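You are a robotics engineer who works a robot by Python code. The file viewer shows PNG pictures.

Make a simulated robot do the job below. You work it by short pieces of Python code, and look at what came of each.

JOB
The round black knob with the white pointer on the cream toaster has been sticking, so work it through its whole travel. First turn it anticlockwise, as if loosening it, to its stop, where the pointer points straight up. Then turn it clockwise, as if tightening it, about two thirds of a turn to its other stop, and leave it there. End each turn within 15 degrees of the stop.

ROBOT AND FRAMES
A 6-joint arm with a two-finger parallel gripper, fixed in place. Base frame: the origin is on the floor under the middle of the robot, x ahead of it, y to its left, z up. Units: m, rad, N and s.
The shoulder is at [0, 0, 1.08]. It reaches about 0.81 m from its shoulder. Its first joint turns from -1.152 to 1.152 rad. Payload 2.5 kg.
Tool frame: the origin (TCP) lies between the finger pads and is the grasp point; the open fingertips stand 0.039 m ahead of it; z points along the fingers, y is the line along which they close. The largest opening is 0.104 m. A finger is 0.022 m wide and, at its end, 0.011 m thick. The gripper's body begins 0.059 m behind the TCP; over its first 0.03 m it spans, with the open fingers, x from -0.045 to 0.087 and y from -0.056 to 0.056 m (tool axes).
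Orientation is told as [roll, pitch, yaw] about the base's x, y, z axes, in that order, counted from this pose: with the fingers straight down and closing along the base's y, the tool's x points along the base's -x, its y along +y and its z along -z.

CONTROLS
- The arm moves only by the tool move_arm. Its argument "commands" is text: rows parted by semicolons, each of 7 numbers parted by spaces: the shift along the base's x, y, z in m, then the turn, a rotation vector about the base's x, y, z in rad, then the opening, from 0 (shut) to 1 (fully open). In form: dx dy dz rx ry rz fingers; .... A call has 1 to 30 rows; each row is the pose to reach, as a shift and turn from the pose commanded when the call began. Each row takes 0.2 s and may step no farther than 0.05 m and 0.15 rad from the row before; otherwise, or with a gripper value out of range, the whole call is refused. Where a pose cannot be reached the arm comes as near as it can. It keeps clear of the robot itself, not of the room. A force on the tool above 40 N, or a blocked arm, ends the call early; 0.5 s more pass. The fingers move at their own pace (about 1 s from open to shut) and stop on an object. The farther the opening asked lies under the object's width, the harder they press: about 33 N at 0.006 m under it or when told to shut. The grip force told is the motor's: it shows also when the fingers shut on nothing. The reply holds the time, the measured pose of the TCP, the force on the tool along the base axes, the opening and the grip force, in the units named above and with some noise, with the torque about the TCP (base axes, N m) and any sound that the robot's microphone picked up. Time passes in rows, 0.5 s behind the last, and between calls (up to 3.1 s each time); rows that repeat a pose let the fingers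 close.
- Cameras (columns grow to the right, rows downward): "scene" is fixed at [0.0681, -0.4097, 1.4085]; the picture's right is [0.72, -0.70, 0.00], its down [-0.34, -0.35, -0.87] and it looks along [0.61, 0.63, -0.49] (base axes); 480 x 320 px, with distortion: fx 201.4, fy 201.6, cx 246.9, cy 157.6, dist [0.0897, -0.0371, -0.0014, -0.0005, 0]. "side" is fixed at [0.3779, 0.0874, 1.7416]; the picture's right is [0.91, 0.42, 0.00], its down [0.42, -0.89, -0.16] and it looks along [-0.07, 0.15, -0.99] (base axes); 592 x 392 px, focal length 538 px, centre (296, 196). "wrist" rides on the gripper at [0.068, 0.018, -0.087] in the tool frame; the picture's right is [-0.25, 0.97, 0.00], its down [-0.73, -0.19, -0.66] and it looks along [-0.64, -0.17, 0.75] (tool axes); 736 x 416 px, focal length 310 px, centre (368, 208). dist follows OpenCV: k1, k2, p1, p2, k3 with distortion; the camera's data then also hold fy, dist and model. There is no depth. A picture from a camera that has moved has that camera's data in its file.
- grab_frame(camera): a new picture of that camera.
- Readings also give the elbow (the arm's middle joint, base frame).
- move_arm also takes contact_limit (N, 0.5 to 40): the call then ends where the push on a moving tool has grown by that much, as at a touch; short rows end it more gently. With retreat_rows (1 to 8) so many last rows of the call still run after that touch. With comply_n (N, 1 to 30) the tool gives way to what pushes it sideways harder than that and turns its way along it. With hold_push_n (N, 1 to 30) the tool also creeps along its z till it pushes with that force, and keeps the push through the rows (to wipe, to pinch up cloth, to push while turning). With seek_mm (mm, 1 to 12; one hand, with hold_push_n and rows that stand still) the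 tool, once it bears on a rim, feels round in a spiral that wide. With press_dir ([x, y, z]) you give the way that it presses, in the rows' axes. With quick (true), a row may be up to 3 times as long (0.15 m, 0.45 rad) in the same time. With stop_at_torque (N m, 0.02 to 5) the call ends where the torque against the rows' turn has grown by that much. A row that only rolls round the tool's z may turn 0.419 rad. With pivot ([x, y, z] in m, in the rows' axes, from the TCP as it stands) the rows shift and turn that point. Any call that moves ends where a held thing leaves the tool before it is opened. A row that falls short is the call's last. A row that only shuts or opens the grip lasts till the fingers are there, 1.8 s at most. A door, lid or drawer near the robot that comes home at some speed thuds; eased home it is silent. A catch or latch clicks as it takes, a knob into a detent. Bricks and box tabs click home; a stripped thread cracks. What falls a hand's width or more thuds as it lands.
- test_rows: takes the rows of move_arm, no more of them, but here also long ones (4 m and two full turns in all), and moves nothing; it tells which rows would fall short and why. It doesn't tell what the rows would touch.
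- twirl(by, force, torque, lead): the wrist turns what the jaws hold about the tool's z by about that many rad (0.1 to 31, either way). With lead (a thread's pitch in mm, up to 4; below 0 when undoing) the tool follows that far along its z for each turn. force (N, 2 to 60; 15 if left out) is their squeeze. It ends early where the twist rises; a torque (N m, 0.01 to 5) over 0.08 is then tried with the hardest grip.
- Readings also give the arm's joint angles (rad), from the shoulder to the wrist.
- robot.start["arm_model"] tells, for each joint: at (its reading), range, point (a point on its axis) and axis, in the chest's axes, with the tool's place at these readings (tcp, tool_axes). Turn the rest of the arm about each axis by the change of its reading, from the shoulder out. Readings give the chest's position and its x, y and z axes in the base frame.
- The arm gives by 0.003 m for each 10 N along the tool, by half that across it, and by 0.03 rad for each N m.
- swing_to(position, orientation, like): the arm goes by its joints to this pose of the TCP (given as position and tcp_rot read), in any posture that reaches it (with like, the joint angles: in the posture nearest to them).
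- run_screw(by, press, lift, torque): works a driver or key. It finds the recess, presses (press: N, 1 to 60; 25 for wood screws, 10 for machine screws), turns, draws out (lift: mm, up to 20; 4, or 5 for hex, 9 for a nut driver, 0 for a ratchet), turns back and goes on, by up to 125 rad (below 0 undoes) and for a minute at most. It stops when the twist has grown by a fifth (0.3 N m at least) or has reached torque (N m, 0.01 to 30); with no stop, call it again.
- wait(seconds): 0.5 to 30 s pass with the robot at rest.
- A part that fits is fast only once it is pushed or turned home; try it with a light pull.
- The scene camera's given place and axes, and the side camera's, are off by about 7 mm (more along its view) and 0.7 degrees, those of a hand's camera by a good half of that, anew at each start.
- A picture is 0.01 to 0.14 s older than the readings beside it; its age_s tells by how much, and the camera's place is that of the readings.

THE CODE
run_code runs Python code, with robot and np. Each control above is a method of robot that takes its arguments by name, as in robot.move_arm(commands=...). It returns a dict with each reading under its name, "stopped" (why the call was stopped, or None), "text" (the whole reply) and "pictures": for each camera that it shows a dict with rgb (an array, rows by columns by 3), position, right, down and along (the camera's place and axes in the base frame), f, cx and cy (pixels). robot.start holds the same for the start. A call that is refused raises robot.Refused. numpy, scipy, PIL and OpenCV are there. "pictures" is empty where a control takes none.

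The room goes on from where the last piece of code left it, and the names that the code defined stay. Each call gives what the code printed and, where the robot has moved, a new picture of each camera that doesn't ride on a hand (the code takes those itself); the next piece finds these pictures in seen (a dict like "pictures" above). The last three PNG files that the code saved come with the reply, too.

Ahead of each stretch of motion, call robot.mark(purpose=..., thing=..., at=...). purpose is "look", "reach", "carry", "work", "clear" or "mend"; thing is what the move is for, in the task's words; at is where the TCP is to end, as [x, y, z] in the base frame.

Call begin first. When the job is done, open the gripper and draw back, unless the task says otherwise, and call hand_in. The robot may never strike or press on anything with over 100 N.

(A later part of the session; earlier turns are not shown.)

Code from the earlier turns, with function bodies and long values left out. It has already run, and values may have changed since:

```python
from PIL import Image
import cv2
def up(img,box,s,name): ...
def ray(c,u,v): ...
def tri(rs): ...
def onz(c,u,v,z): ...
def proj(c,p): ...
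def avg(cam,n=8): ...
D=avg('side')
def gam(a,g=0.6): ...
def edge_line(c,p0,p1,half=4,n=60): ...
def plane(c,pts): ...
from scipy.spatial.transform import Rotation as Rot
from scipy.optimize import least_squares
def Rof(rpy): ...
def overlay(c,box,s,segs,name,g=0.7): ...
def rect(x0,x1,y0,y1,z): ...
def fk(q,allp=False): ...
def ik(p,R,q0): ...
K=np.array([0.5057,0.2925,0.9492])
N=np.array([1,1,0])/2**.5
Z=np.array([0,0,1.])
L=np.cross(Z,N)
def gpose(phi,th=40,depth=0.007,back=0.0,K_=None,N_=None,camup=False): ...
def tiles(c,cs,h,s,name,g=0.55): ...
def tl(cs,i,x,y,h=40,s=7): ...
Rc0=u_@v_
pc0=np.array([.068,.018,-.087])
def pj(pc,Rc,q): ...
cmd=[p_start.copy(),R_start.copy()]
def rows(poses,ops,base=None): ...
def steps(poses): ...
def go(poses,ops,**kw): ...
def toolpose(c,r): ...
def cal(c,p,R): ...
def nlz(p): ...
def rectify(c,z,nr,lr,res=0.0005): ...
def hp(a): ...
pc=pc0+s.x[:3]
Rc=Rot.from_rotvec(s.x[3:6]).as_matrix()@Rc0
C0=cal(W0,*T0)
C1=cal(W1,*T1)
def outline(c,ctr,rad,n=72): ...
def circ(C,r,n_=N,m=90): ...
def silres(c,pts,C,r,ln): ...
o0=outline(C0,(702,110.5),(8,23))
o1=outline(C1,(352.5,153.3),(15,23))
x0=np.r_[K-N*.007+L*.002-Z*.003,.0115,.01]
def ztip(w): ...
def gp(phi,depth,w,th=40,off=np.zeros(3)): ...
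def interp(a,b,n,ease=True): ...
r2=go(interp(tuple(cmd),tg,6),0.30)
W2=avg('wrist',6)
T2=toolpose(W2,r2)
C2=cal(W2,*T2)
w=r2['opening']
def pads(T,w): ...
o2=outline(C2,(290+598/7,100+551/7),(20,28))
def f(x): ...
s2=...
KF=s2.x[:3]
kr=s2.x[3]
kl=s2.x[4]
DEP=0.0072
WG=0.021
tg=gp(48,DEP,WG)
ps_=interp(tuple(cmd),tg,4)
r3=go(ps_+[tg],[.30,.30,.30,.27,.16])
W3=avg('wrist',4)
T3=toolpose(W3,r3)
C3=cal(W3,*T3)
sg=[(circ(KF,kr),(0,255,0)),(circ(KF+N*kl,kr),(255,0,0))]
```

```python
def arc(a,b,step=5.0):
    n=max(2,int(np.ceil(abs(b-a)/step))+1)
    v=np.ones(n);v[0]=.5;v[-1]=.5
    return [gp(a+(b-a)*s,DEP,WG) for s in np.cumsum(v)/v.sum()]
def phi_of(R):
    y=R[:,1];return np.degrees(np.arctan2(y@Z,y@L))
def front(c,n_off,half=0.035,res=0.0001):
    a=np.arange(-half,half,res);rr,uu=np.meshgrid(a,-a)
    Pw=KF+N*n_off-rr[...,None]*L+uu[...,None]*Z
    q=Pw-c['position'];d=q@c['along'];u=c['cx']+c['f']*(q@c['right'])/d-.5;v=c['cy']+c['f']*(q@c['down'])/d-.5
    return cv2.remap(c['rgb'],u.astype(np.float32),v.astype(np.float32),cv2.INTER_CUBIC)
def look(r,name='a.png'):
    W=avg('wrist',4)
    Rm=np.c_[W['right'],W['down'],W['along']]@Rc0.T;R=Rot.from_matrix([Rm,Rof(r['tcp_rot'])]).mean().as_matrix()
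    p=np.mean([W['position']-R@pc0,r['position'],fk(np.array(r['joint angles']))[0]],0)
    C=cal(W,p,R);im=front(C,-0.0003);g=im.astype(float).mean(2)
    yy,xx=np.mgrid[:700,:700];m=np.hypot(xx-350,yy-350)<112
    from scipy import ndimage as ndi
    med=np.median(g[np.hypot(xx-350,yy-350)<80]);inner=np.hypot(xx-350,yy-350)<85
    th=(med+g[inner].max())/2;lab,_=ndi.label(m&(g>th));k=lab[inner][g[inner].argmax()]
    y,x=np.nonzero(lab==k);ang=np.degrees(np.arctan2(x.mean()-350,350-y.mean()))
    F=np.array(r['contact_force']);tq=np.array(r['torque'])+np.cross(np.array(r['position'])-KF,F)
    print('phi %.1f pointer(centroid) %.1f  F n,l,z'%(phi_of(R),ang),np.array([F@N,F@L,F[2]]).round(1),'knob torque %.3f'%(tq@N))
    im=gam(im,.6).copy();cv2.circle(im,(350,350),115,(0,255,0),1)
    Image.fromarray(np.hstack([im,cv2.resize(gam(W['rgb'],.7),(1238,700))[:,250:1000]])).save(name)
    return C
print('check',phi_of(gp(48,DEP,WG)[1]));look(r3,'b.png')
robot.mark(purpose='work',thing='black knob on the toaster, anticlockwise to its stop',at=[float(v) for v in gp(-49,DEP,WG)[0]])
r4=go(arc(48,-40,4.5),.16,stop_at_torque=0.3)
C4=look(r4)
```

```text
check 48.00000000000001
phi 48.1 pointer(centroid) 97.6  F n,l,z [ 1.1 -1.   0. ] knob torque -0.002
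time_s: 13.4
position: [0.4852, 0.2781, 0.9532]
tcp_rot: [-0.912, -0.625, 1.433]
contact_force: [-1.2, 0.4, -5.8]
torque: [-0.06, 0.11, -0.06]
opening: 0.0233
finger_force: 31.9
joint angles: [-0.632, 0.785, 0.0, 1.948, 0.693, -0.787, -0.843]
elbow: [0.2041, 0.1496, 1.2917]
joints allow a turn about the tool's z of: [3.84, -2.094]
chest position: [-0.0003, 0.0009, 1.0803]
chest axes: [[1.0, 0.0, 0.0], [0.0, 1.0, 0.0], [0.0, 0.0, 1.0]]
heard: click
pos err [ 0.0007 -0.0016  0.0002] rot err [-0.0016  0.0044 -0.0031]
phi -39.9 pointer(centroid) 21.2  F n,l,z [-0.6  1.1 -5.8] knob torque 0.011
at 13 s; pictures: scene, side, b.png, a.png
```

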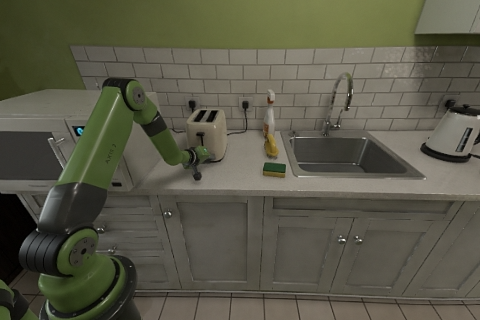

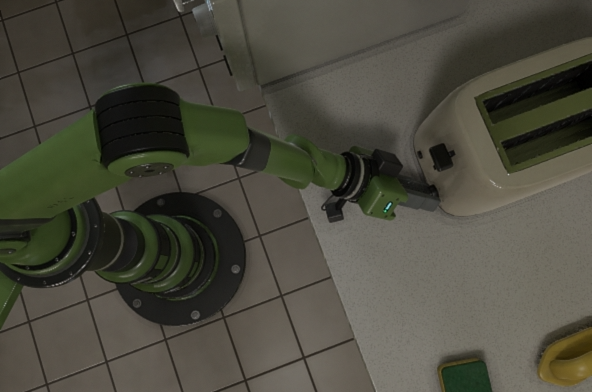

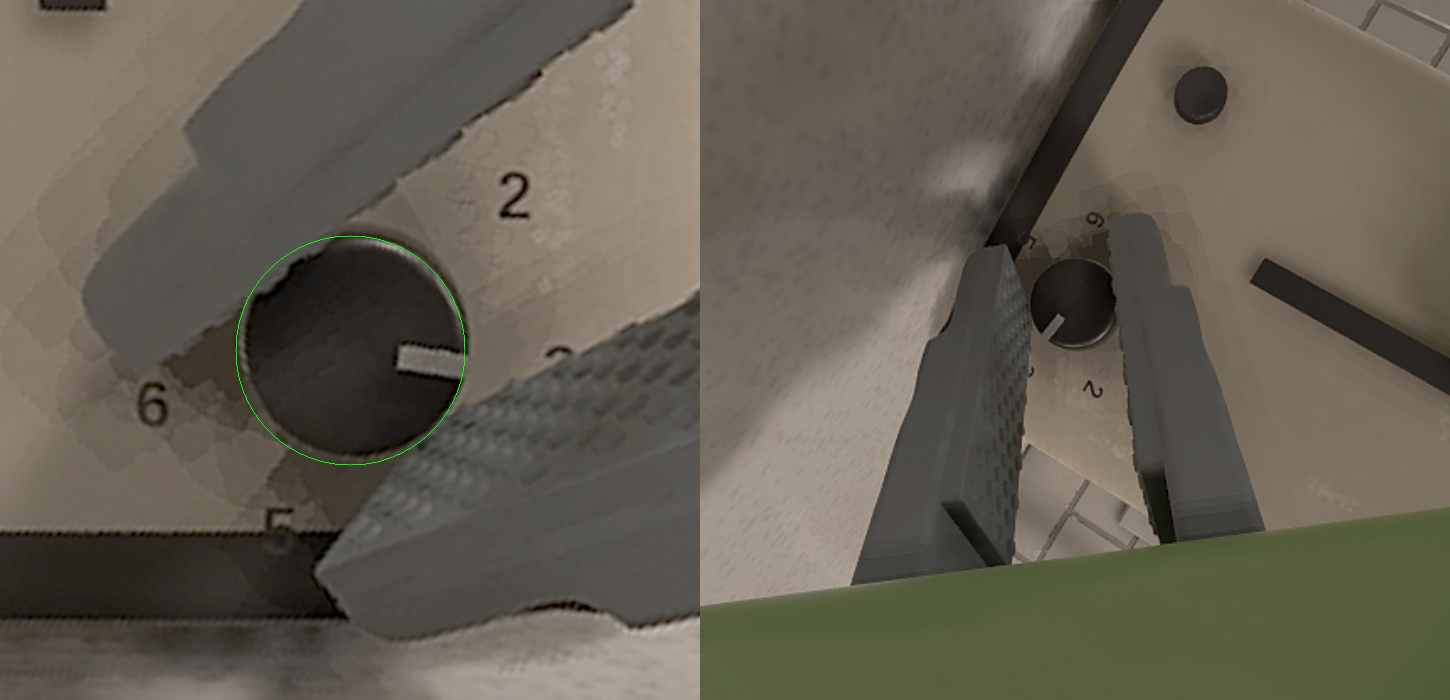

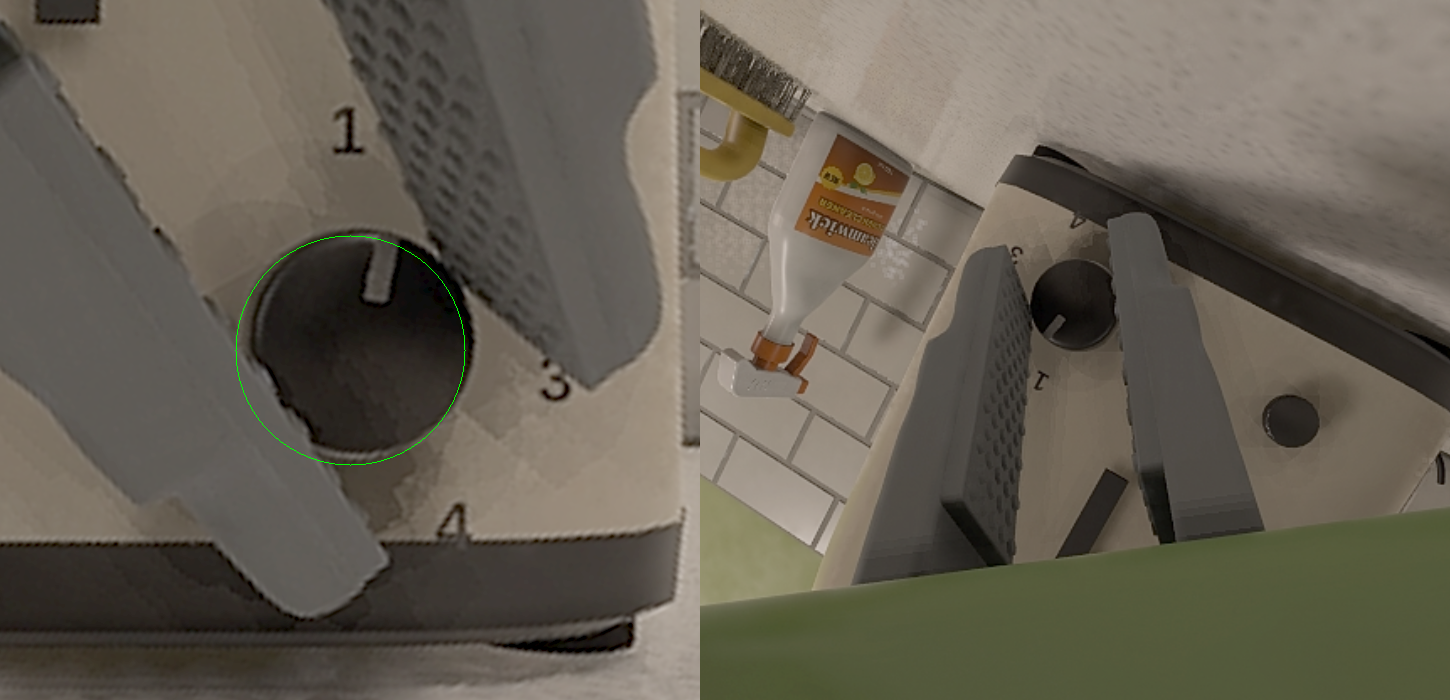

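```python
angs=[-41.5,-43.5,-45.5,-47,-48,-48.7,-49.3,-49.9,-50.5,-51.1,-51.7,-52.3]
offs=[Z*-0.0008*min(1,(i+1)/4) for i in range(len(angs))]
r5=go([gp(a,DEP,WG,off=o) for a,o in zip(angs,offs)],.16,stop_at_torque=0.12)
C5=look(r5)
```

```text
time_s: 16.2
position: [0.484, 0.2784, 0.9537]
tcp_rot: [-1.105, -0.49, 1.535]
contact_force: [-0.3, -3.6, -5.6]
torque: [0.06, 0.18, -0.09]
opening: 0.0233
finger_force: 31.8
joint angles: [-0.684, 0.841, 0.0, 1.951, 0.873, -1.009, -0.977]
elbow: [0.2066, 0.166, 1.2808]
joints allow a turn about the tool's z of: [3.84, -1.92]
chest position: [-0.0002, 0.0009, 1.0803]
chest axes: [[1.0, 0.0, -0.0001], [0.0, 1.0, 0.0], [0.0001, 0.0, 1.0]]
heard: click
pos err [ 0.0003 -0.0021  0.0027] rot err [ 0.0026  0.0041 -0.0042]
phi -52.1 pointer(centroid) -136.6  F n,l,z [-2.8 -2.3 -5.6] knob torque 0.162
at 16 s; pictures: scene, side, a.png
```

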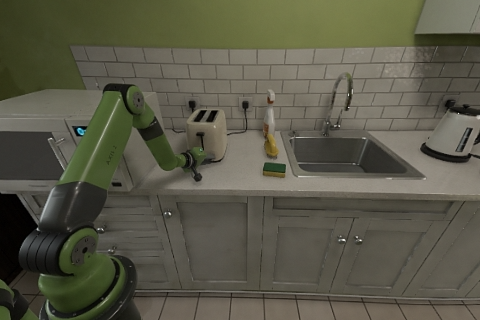

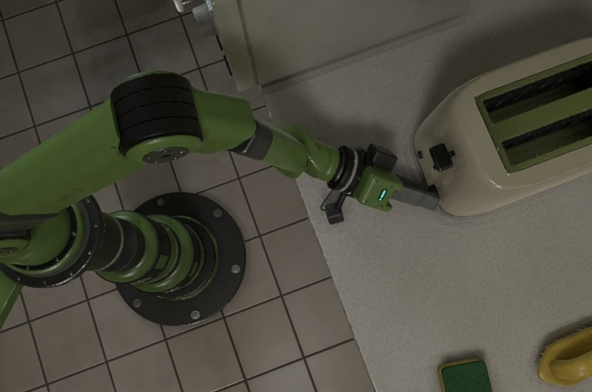

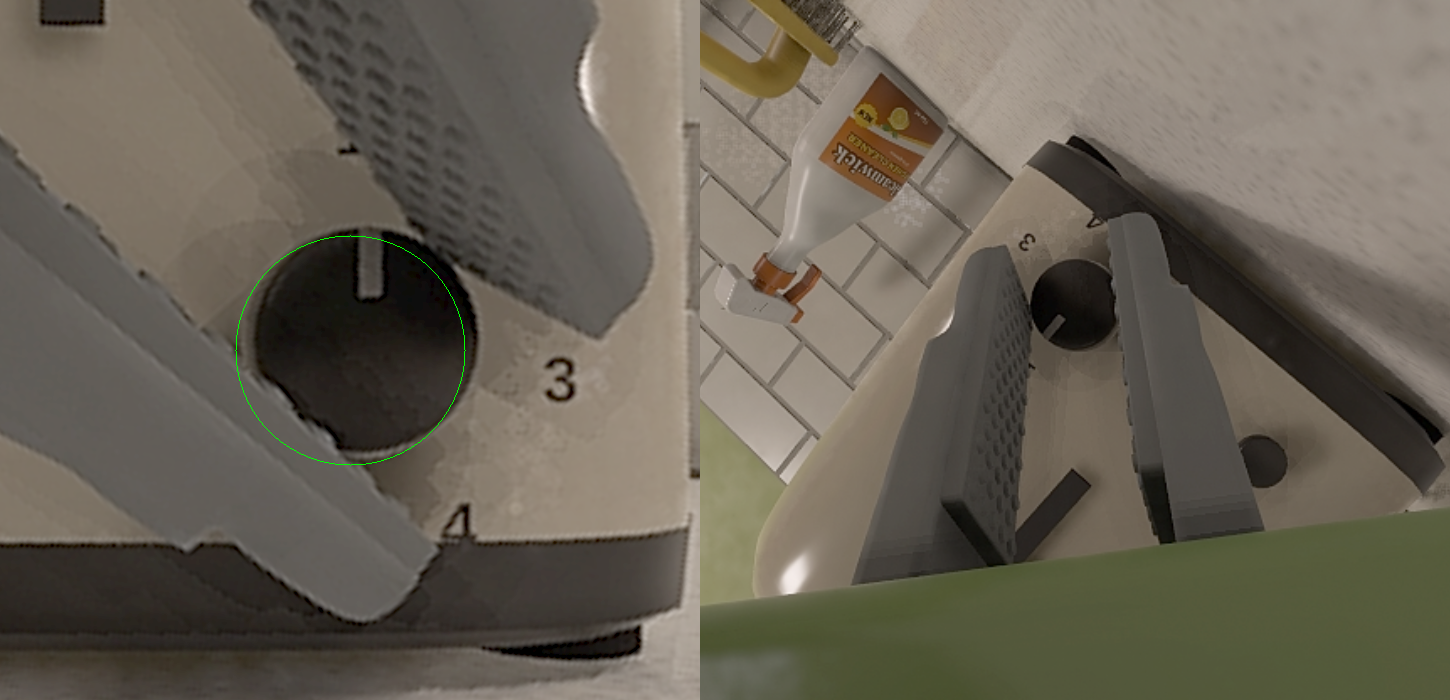

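```python
for r in (r3,r4,r5): print(fk(np.array(r['joint angles']))[0],r['position'])
print(cmd[0])
ps_=arc(-52.3,46.5,5)
ps_=[(p+Z*-0.0008*max(0,1-(i+1)/14),R) for i,(p,R) in enumerate(ps_)]
robot.mark(purpose='work',thing='black knob on the toaster, clockwise toward its other stop',at=[float(v) for v in ps_[-1][0]])
r6=go(ps_,.16,stop_at_torque=0.45)
C6=look(r6)
```

```text
[0.4917 0.2716 0.9531] [0.4915, 0.2719, 0.9524]
[0.4843 0.2788 0.954 ] [0.4852, 0.2781, 0.9532]
[0.4842 0.2788 0.9529] [0.484, 0.2784, 0.9537]
[0.4837 0.2805 0.951 ]
time_s: 20.7
position: [0.4902, 0.2709, 0.954]
tcp_rot: [1.018, -0.55, 0.078]
contact_force: [-1.9, -2.3, -5.3]
torque: [-0.14, 0.16, -0.08]
opening: 0.0233
finger_force: 31.3
joint angles: [-0.201, 0.934, 0.0, 1.614, -1.192, -1.112, 1.918]
elbow: [0.2759, 0.0556, 1.2554]
joints allow a turn about the tool's z of: [1.047, -4.887]
chest position: [-0.0003, 0.0009, 1.0803]
chest axes: [[1.0, 0.0, 0.0], [0.0, 1.0, 0.0], [0.0, 0.0, 1.0]]
heard: click, click
pos err [-0.0013 -0.0018  0.0016] rot err [-0.0047  0.0051  0.0028]
phi 46.5 pointer(centroid) 96.6  F n,l,z [-3.  -0.3 -5.3] knob torque 0.046
at 21 s; pictures: scene, side, a.png
```

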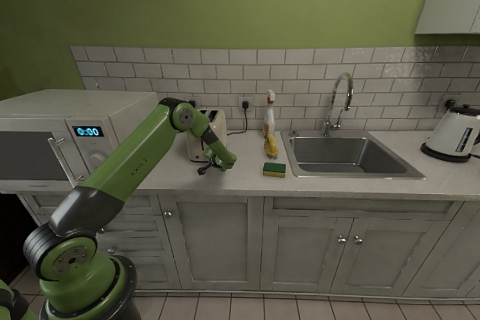

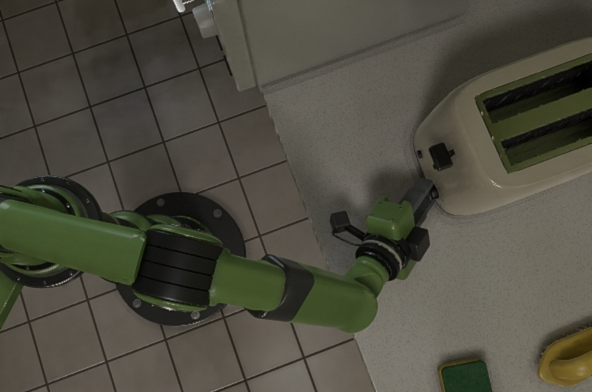

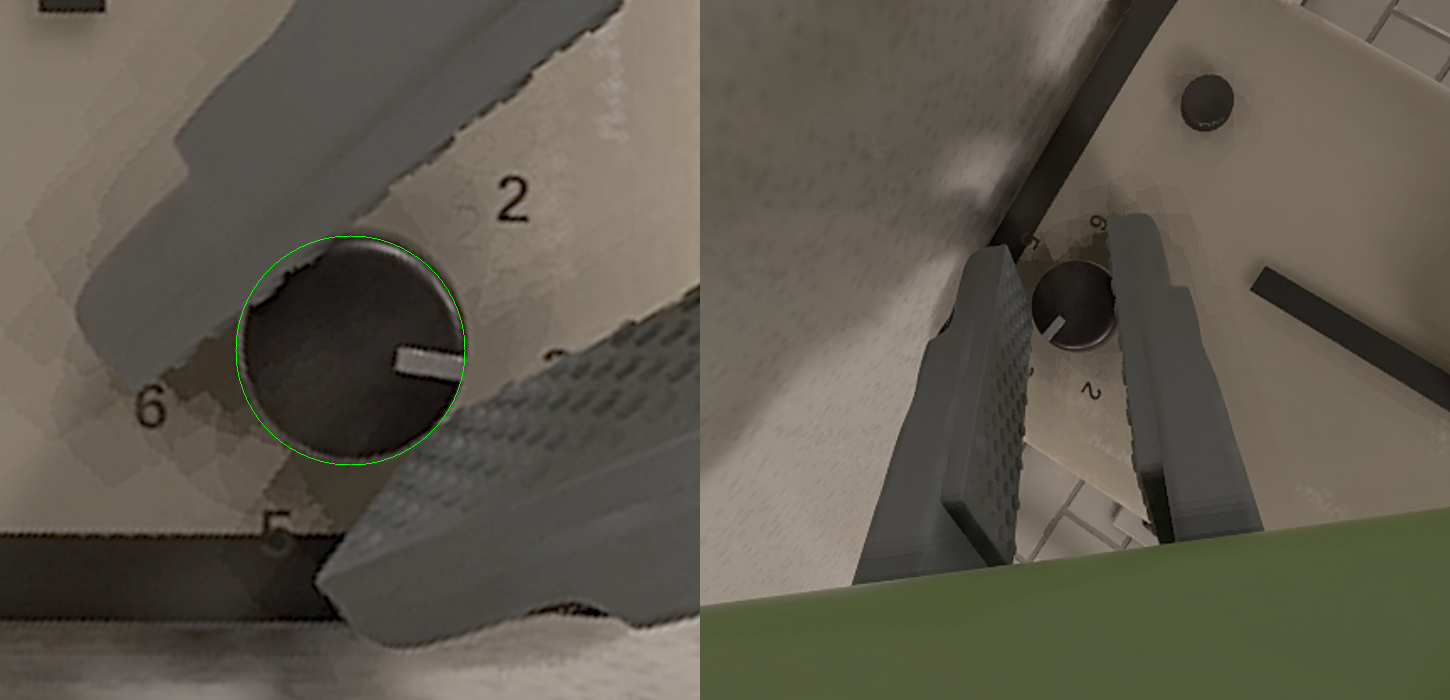

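```python
def arc2(a,b,step,dep=lambda s:DEP,off=np.zeros(3)):
    n=max(2,int(np.ceil(abs(b-a)/step))+1)
    v=np.ones(n);v[0]=.5;v[-1]=.5
    return [gp(a+(b-a)*s,dep(s),WG,off=off) for s in np.cumsum(v)/v.sum()]
back=arc2(46.5,-47,7.5,lambda s:DEP-0.002*min(1,s*5,(1-s)*5+.25))
robot.mark(purpose='reach',thing='black knob on the toaster, new grip',at=[float(v) for v in back[-1][0]])
r7=go([tuple(cmd)]+back,.30)
print(fk(np.array(r7['joint angles']))[0],cmd[0])
C7=look(r7)
T7=(C7['position']-(np.c_[C7['right'],C7['down'],C7['along']]@Rc.T)@pc,np.c_[C7['right'],C7['down'],C7['along']]@Rc.T)
overlay(C7,(290,100,450,240),7,sg+pads(T7,r7['opening']),'b.png',.6)
```

```text
time_s: 25.8
position: [0.484, 0.2806, 0.9538]
tcp_rot: [-1.03, -0.549, 1.505]
contact_force: [0.6, 0.1, -0.1]
torque: [0.01, -0.01, 0.03]
opening: 0.0309
finger_force: 0.1
joint angles: [-0.663, 0.815, 0.0, 1.953, 0.792, -0.915, -0.923]
elbow: [0.2039, 0.1597, 1.2872]
joints allow a turn about the tool's z of: [3.84, -2.094]
chest position: [-0.0003, 0.0009, 1.0803]
chest axes: [[1.0, 0.0, 0.0], [0.0, 1.0, 0.0], [0.0, 0.0, 1.0]]
pos err [0.0003 0.0008 0.0014] rot err [-0.0007  0.0007  0.0031]
[0.4838 0.2801 0.9537] [0.4837 0.2798 0.9524]
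phi -47.0 pointer(centroid) 96.0  F n,l,z [ 0.5 -0.4 -0.1] knob torque 0.002
at 26 s; pictures: scene, side, a.png, b.png
```

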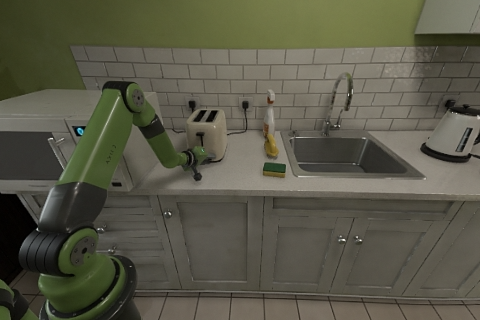

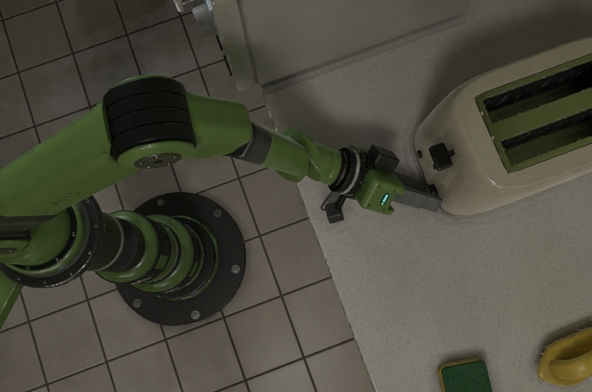

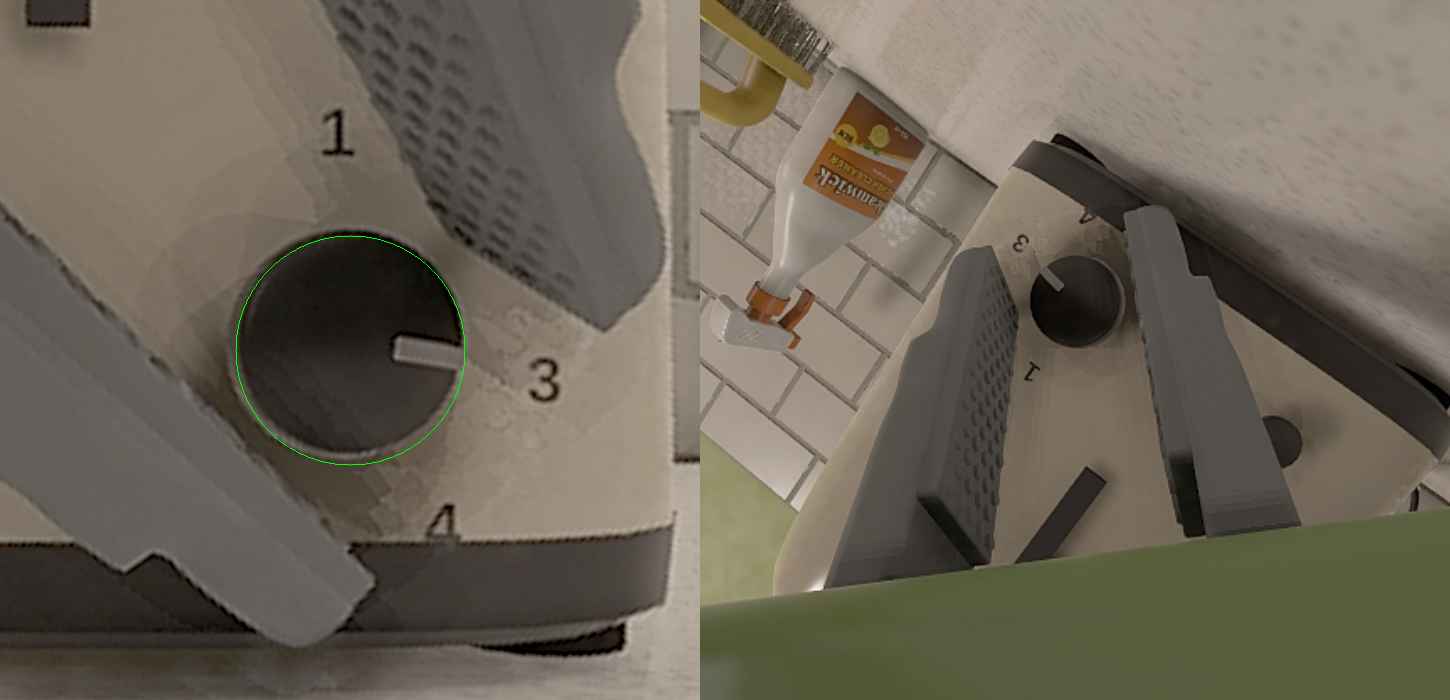

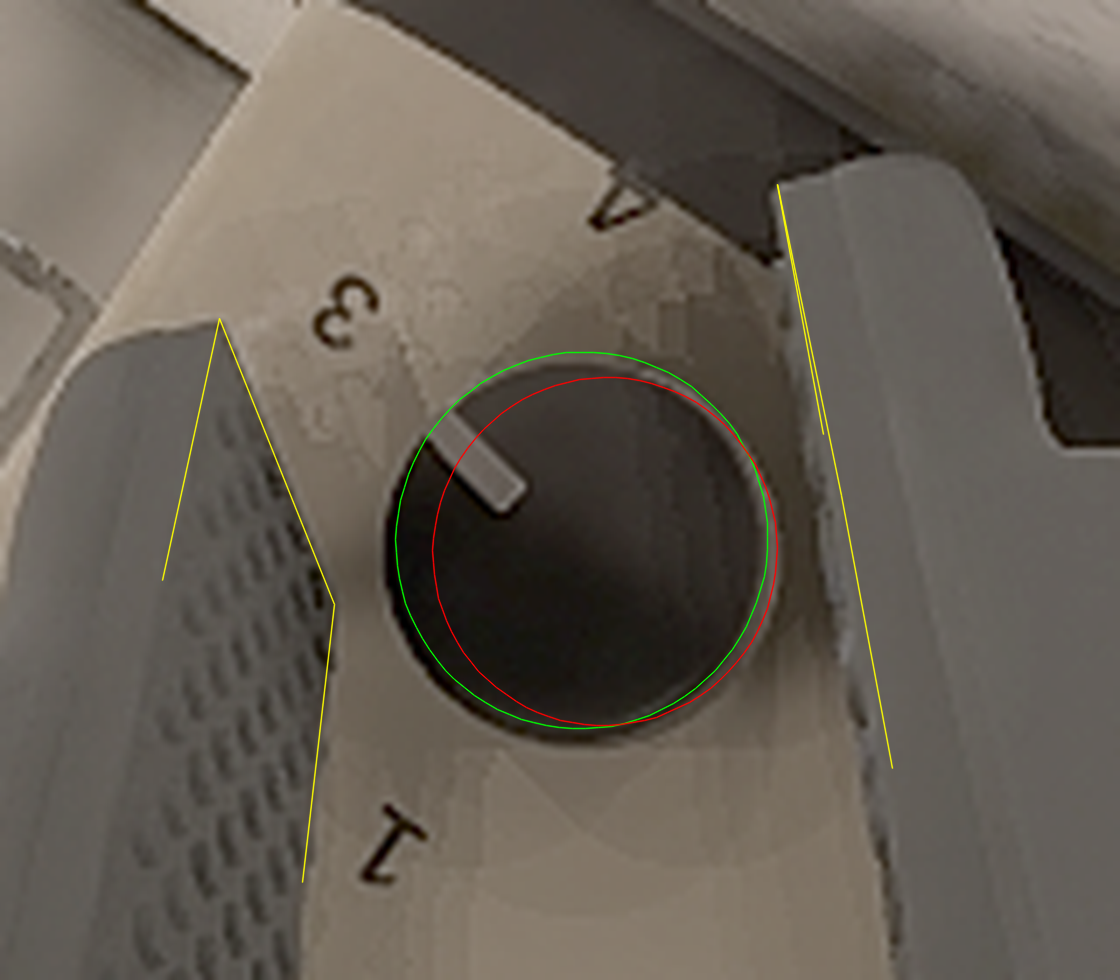

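```python
OFF=Z*-0.0005
r8=go([gp(-47,DEP,WG,off=OFF)],.16)
assert 0.019<r8['opening']<0.026 and np.linalg.norm(r8['contact_force'])<10
ps_=arc2(-47,48.5,5,off=OFF)
robot.mark(purpose='work',thing='black knob on the toaster, clockwise toward its other stop',at=[float(v) for v in ps_[-1][0]])
r9=go(ps_,.16,stop_at_torque=0.35)
C9=look(r9)
```

```text
time_s: 26.6
position: [0.484, 0.2807, 0.9536]
tcp_rot: [-1.031, -0.549, 1.506]
contact_force: [-0.9, 0.0, 2.9]
torque: [-0.03, 0.02, 0.03]
opening: 0.0236
finger_force: 32.9
joint angles: [-0.663, 0.817, 0.0, 1.953, 0.792, -0.918, -0.922]
elbow: [0.2033, 0.1599, 1.2839]
joints allow a turn about the tool's z of: [3.84, -2.094]
chest position: [-0.0003, 0.0009, 1.0803]
chest axes: [[1.0, 0.0, 0.0], [0.0, 1.0, 0.0], [0.0, 0.0, 1.0]]
pos err [-0.      0.0005  0.0017] rot err [-0.0007 -0.0001  0.0036]
time_s: 31.2
position: [0.4912, 0.2726, 0.9523]
tcp_rot: [1.052, -0.532, 0.061]
contact_force: [-0.4, 0.4, 1.5]
torque: [0.04, -0.02, 0.05]
opening: 0.0232
finger_force: 32.2
joint angles: [-0.194, 0.949, 0.0, 1.597, -1.185, -1.148, 1.955]
elbow: [0.2805, 0.0553, 1.2495]
joints allow a turn about the tool's z of: [1.047, -4.887]
chest position: [-0.0003, 0.0009, 1.0803]
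chest axes: [[1.0, 0.0, 0.0], [0.0, 1.0, 0.0], [0.0, 0.0, 1.0]]
heard: click
pos err [-0.0004  0.      0.0006] rot err [-0.0015  0.0003  0.0034]
phi 48.4 pointer(centroid) -164.3  F n,l,z [-0.   0.6  1.5] knob torque 0.004
at 31 s; pictures: scene, side, a.png
```

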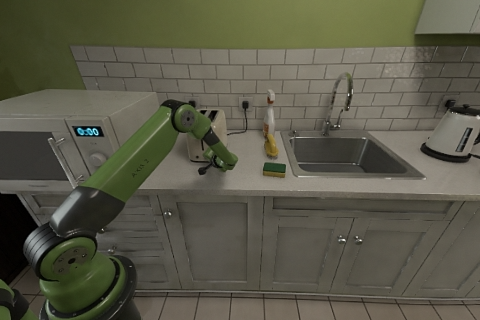

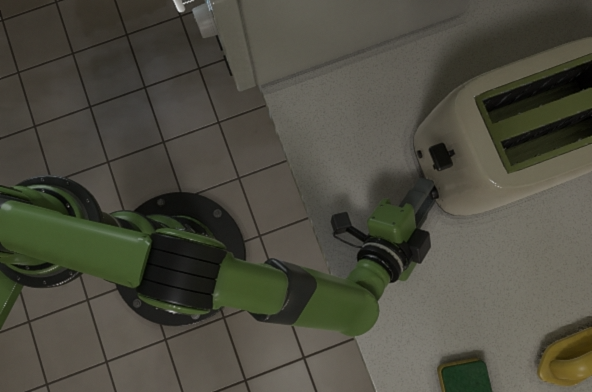

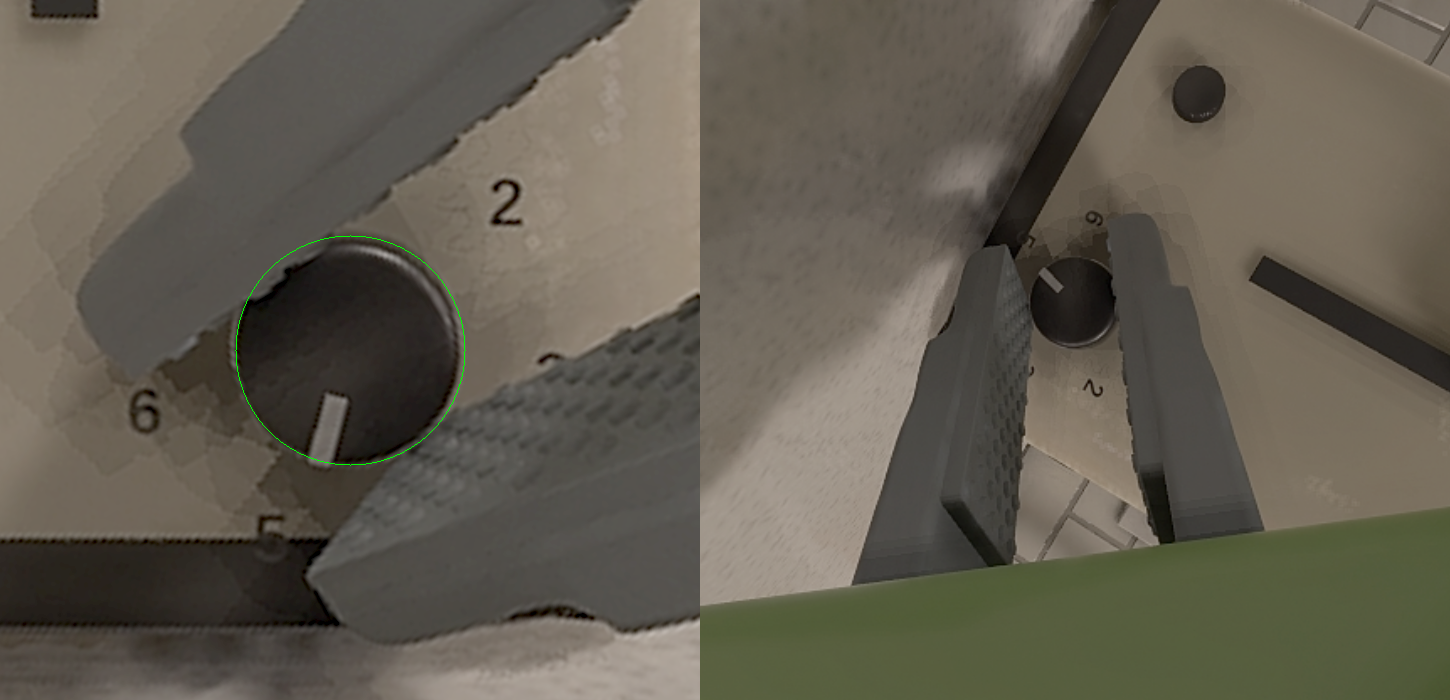

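```python
back=arc2(48.5,-16,7.5,lambda s:DEP-0.002*min(1,s*4,(1-s)*4),off=OFF)
robot.mark(purpose='reach',thing='black knob on the toaster, new grip',at=[float(v) for v in back[-1][0]])
r10=go([tuple(cmd)]+back+[back[-1]],[.30]*(len(back)+1)+[.16])
C10=look(r10)
```

```text
time_s: 35.3
position: [0.4849, 0.2787, 0.954]
tcp_rot: [-0.42, -0.828, 1.104]
contact_force: [0.0, 0.3, 0.5]
torque: [-0.04, 0.0, 0.01]
opening: 0.0236
finger_force: 32.4
joint angles: [-0.503, 0.735, 0.0, 1.902, 0.003, -0.466, -0.169]
elbow: [0.2071, 0.1166, 1.3061]
joints allow a turn about the tool's z of: [3.142, -2.793]
chest position: [-0.0003, 0.0009, 1.0803]
chest axes: [[1.0, 0.0, 0.0], [0.0, 1.0, 0.0], [0.0, 0.0, 1.0]]
heard: click
pos err [-0.0015  0.0009  0.0001] rot err [ 0.0002 -0.0004  0.0009]
phi -16.0 pointer(centroid) -159.7  F n,l,z [0.2 0.2 0.5] knob torque -0.028
at 35 s; pictures: scene, side, a.png
```

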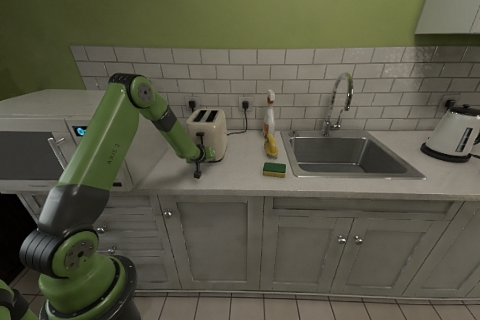

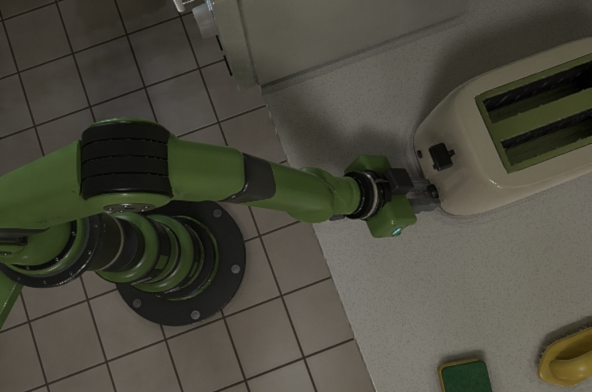

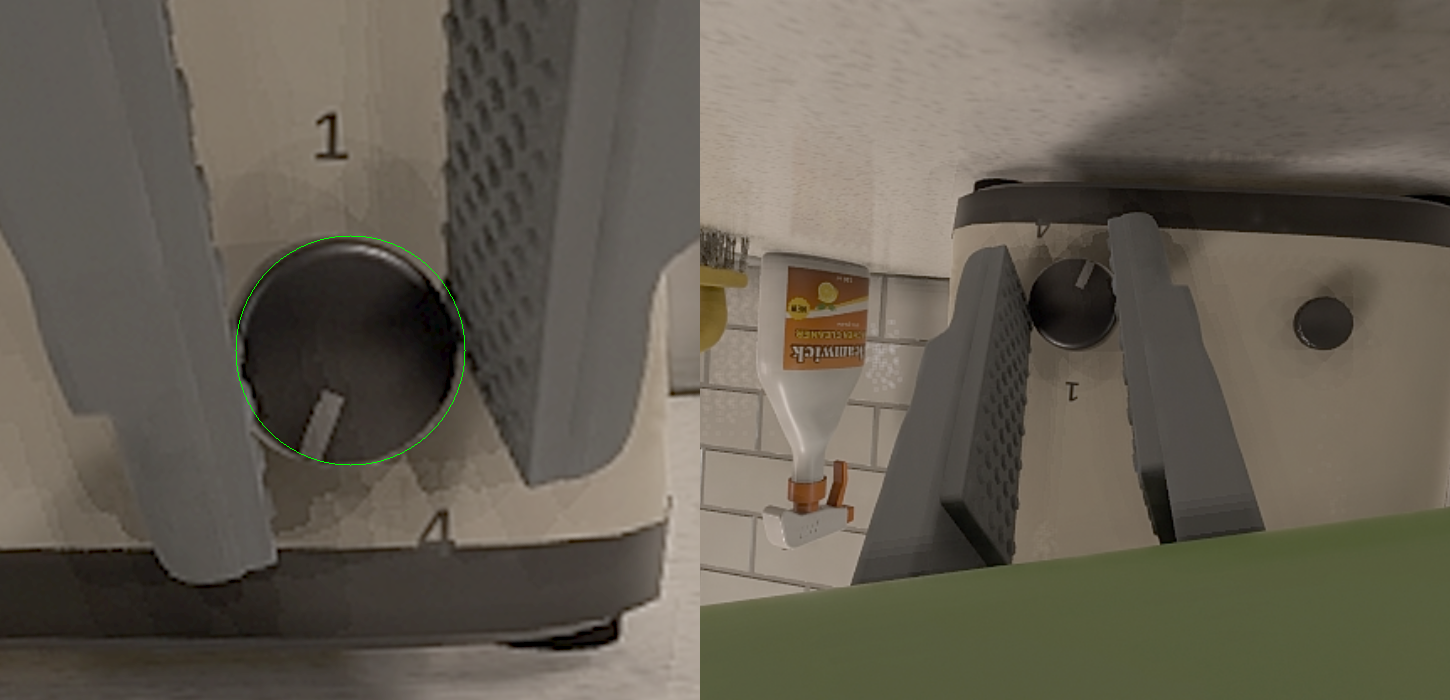

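```python
angs=[-14,-10,-5,0,5,10,15,20,24,27.5,30,31.7,32.8,33.6,34.3,35,35.6,36.2,36.8,37.4]
ps_=[gp(a,DEP,WG,off=OFF) for a in angs]
robot.mark(purpose='work',thing='black knob on the toaster, clockwise to its other stop',at=[float(v) for v in gp(35,DEP,WG,off=OFF)[0]])
r11=go(ps_,.16,stop_at_torque=0.15)
C11=look(r11)
```

```text
time_s: 39.0
position: [0.49, 0.2725, 0.9534]
tcp_rot: [0.808, -0.686, 0.203]
contact_force: [-0.7, 0.5, 0.6]
torque: [-0.04, -0.02, 0.06]
opening: 0.0236
finger_force: 32.1
joint angles: [-0.244, 0.867, 0.0, 1.676, -1.208, -0.918, 1.688]
elbow: [0.2589, 0.0623, 1.2765]
joints allow a turn about the tool's z of: [1.222, -4.712]
chest position: [-0.0003, 0.0009, 1.0803]
chest axes: [[1.0, 0.0, 0.0], [0.0, 1.0, 0.0], [0.0, 0.0, 1.0]]
heard: click
stopped in row 17: the torque grew by the amount asked; the commanded pose is now the measured one
pos err [-0.0009 -0.0008  0.0007] rot err [-0.0434 -0.0402  0.0046]
phi 34.0 pointer(centroid) -112.0  F n,l,z [-0.1  0.8  0.6] knob torque -0.050
at 39 s; pictures: scene, side, a.png
```

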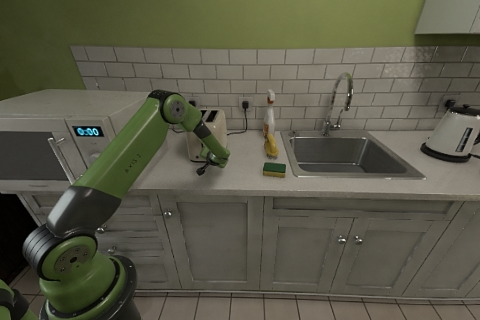

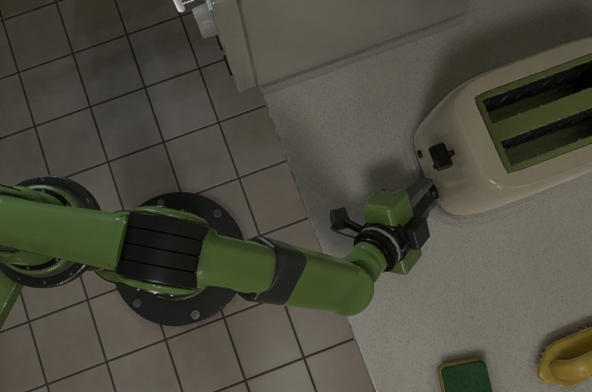

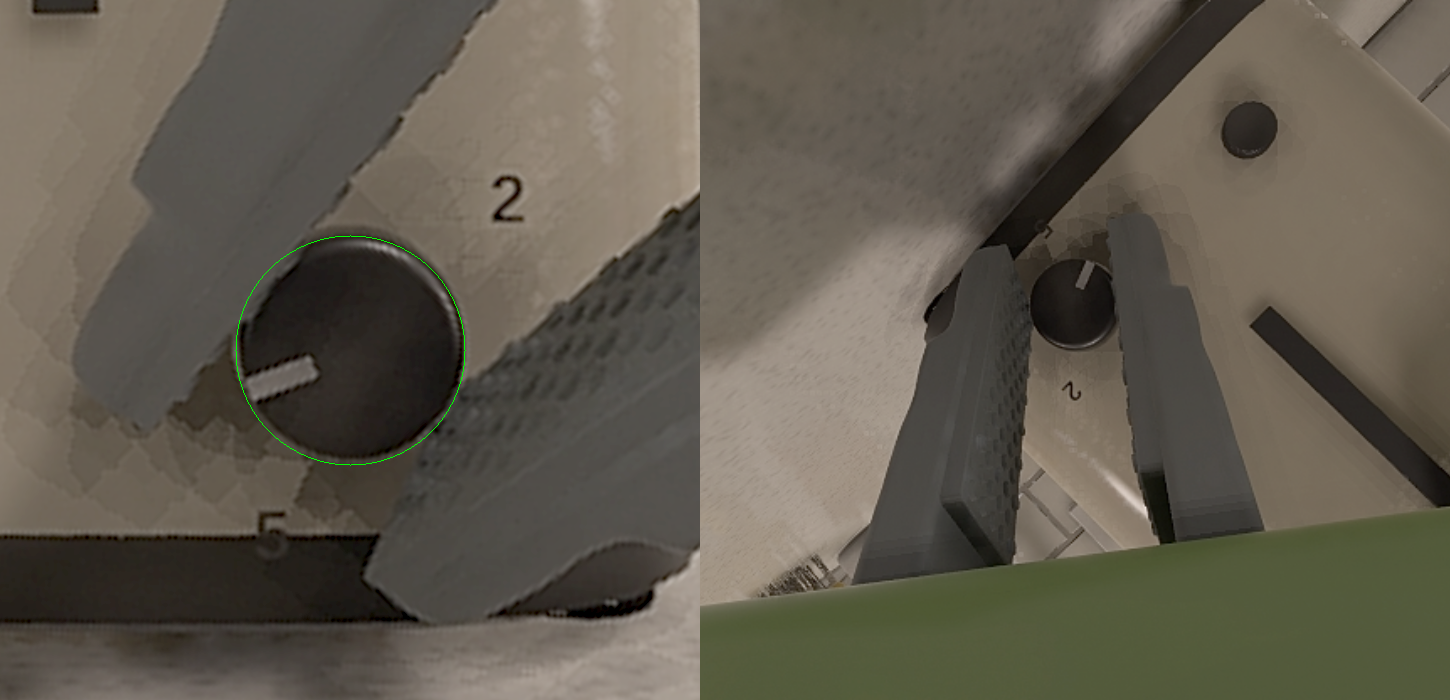

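```python
p0,Rk=cmd[0].copy(),cmd[1].copy()
d=[(0,0),(.006,.001),(.018,.005),(.035,.014),(.053,.027),(.069,.041),(.081,.052),(.088,.058),(.09,.06)]
ps_=[(p0-N*a+Z*b,Rk) for a,b in d]
robot.mark(purpose='clear',thing='black knob on the toaster',at=[float(v) for v in ps_[-1][0]])
r12=go(ps_,[.31,.31,.35,.45,.6,.75,.9,1,1])
C12=look(r12)
up(gam(C12['rgb'],.7),(0,0,736,416),2,'b.png')
Dn=avg('side',4)
Image.fromarray(np.hstack([gam(D['rgb'][:260,380:]),gam(Dn['rgb'][:260,380:])])).resize((1272,780),Image.LANCZOS).save('c.png')
```

```text
time_s: 41.5
position: [0.426, 0.2103, 1.0126]
tcp_rot: [0.807, -0.689, 0.197]
contact_force: [0.0, -0.9, 0.1]
torque: [-0.01, 0.01, -0.01]
opening: 0.1038
finger_force: 0.0
joint angles: [-0.12, 0.583, 0.0, 2.011, -1.237, -1.0, 1.646]
elbow: [0.2038, 0.0269, 1.3385]
joints allow a turn about the tool's z of: [1.222, -4.538]
chest position: [-0.0003, 0.0009, 1.0803]
chest axes: [[1.0, 0.0, 0.0], [0.0, 1.0, 0.0], [0.0, 0.0, 1.0]]
pos err [-0.0004  0.0014 -0.0008] rot err [-0.0002 -0.0031 -0.0066]
phi 33.8 pointer(centroid) -116.6  F n,l,z [-0.6 -0.6  0.1] knob torque 0.041
at 42 s; pictures: scene, side, a.png, b.png, c.png
```

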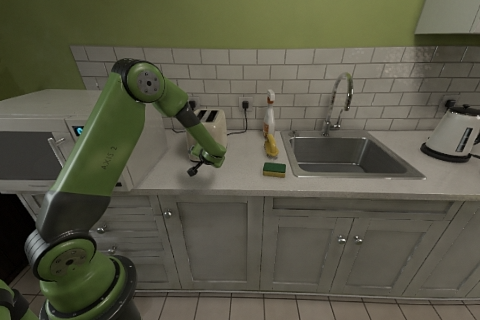

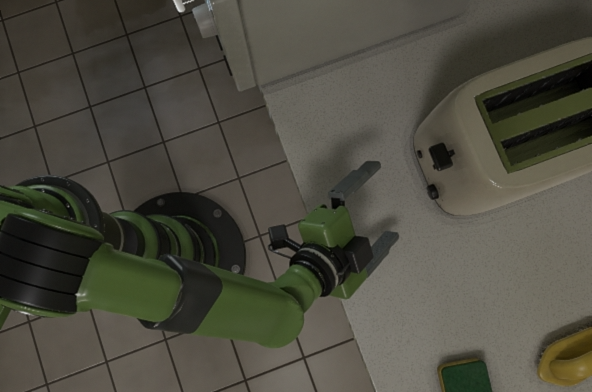

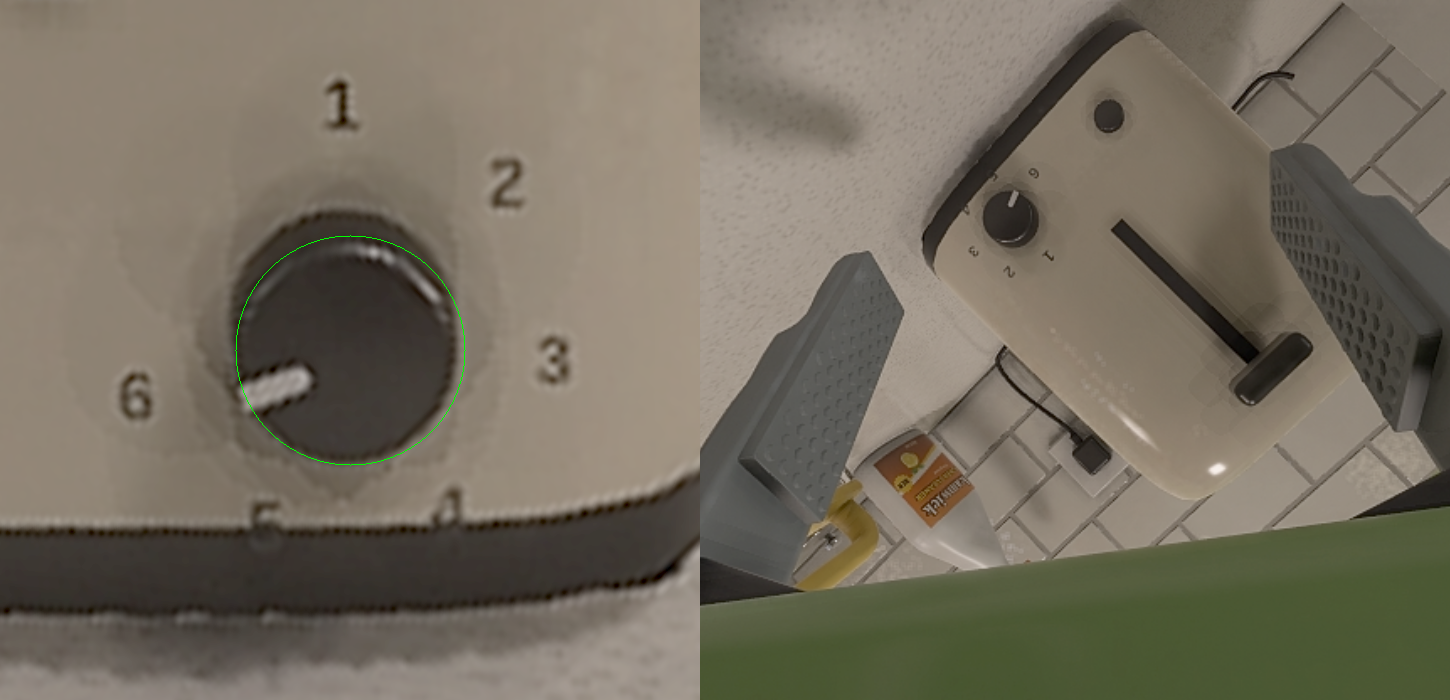

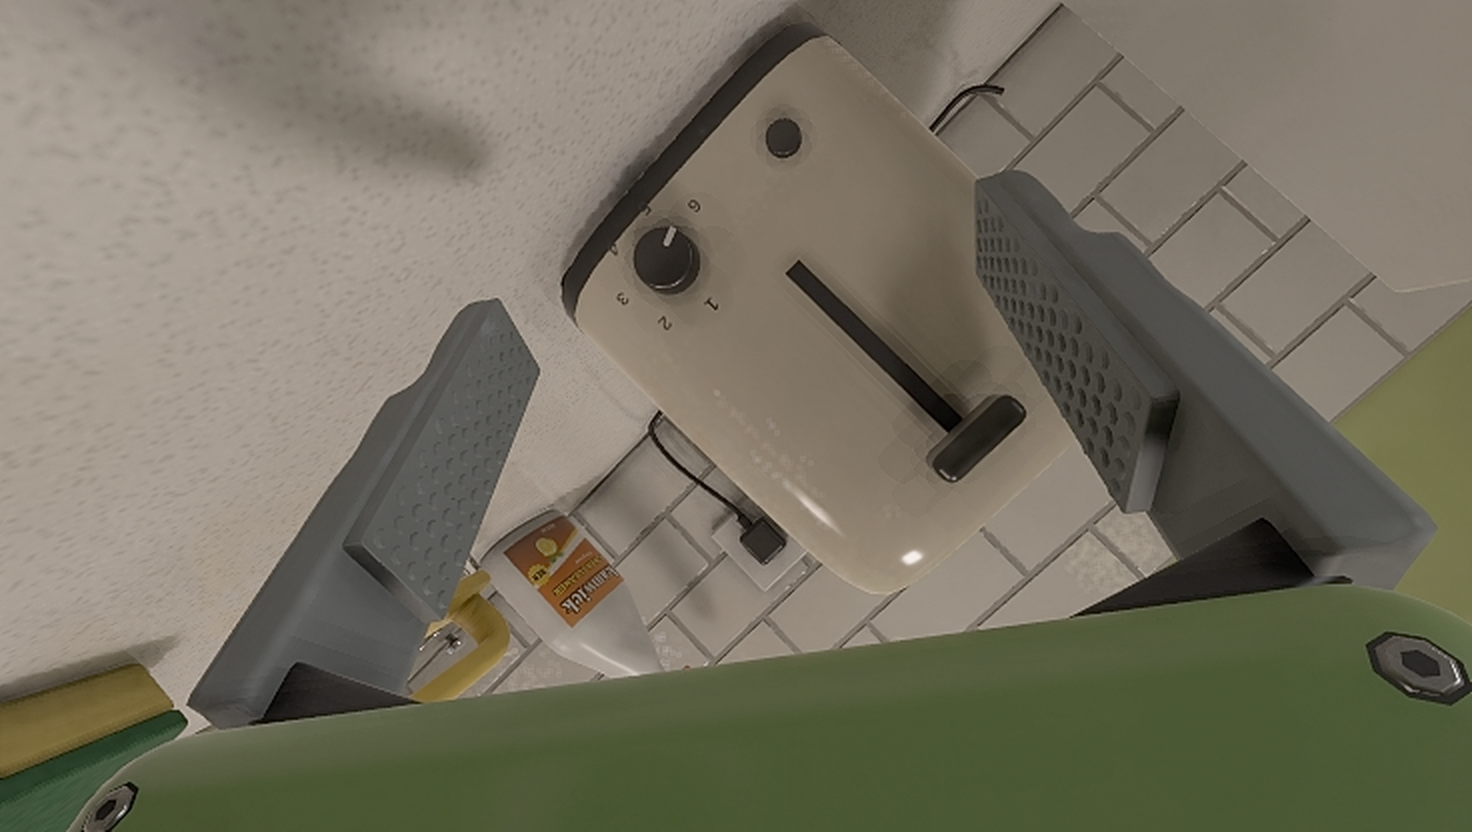

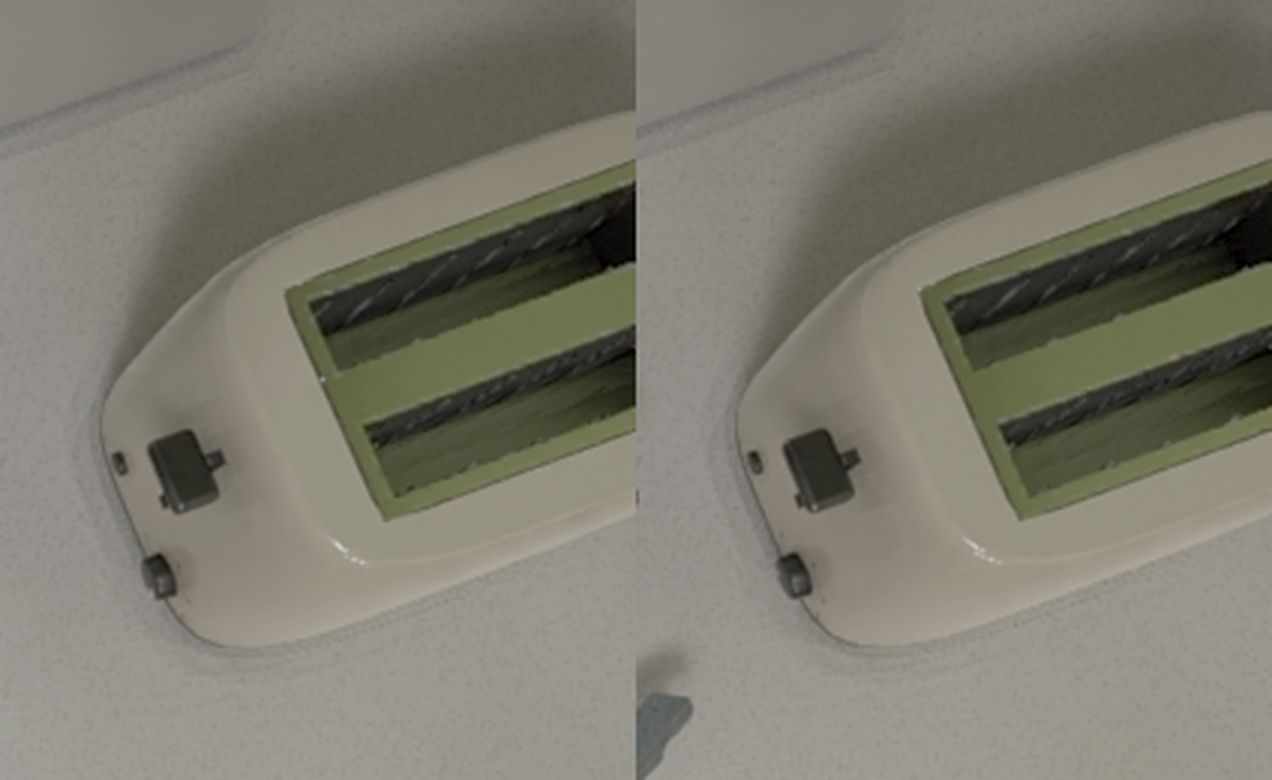

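Request:
hand_in()

```text
Handed in.
```

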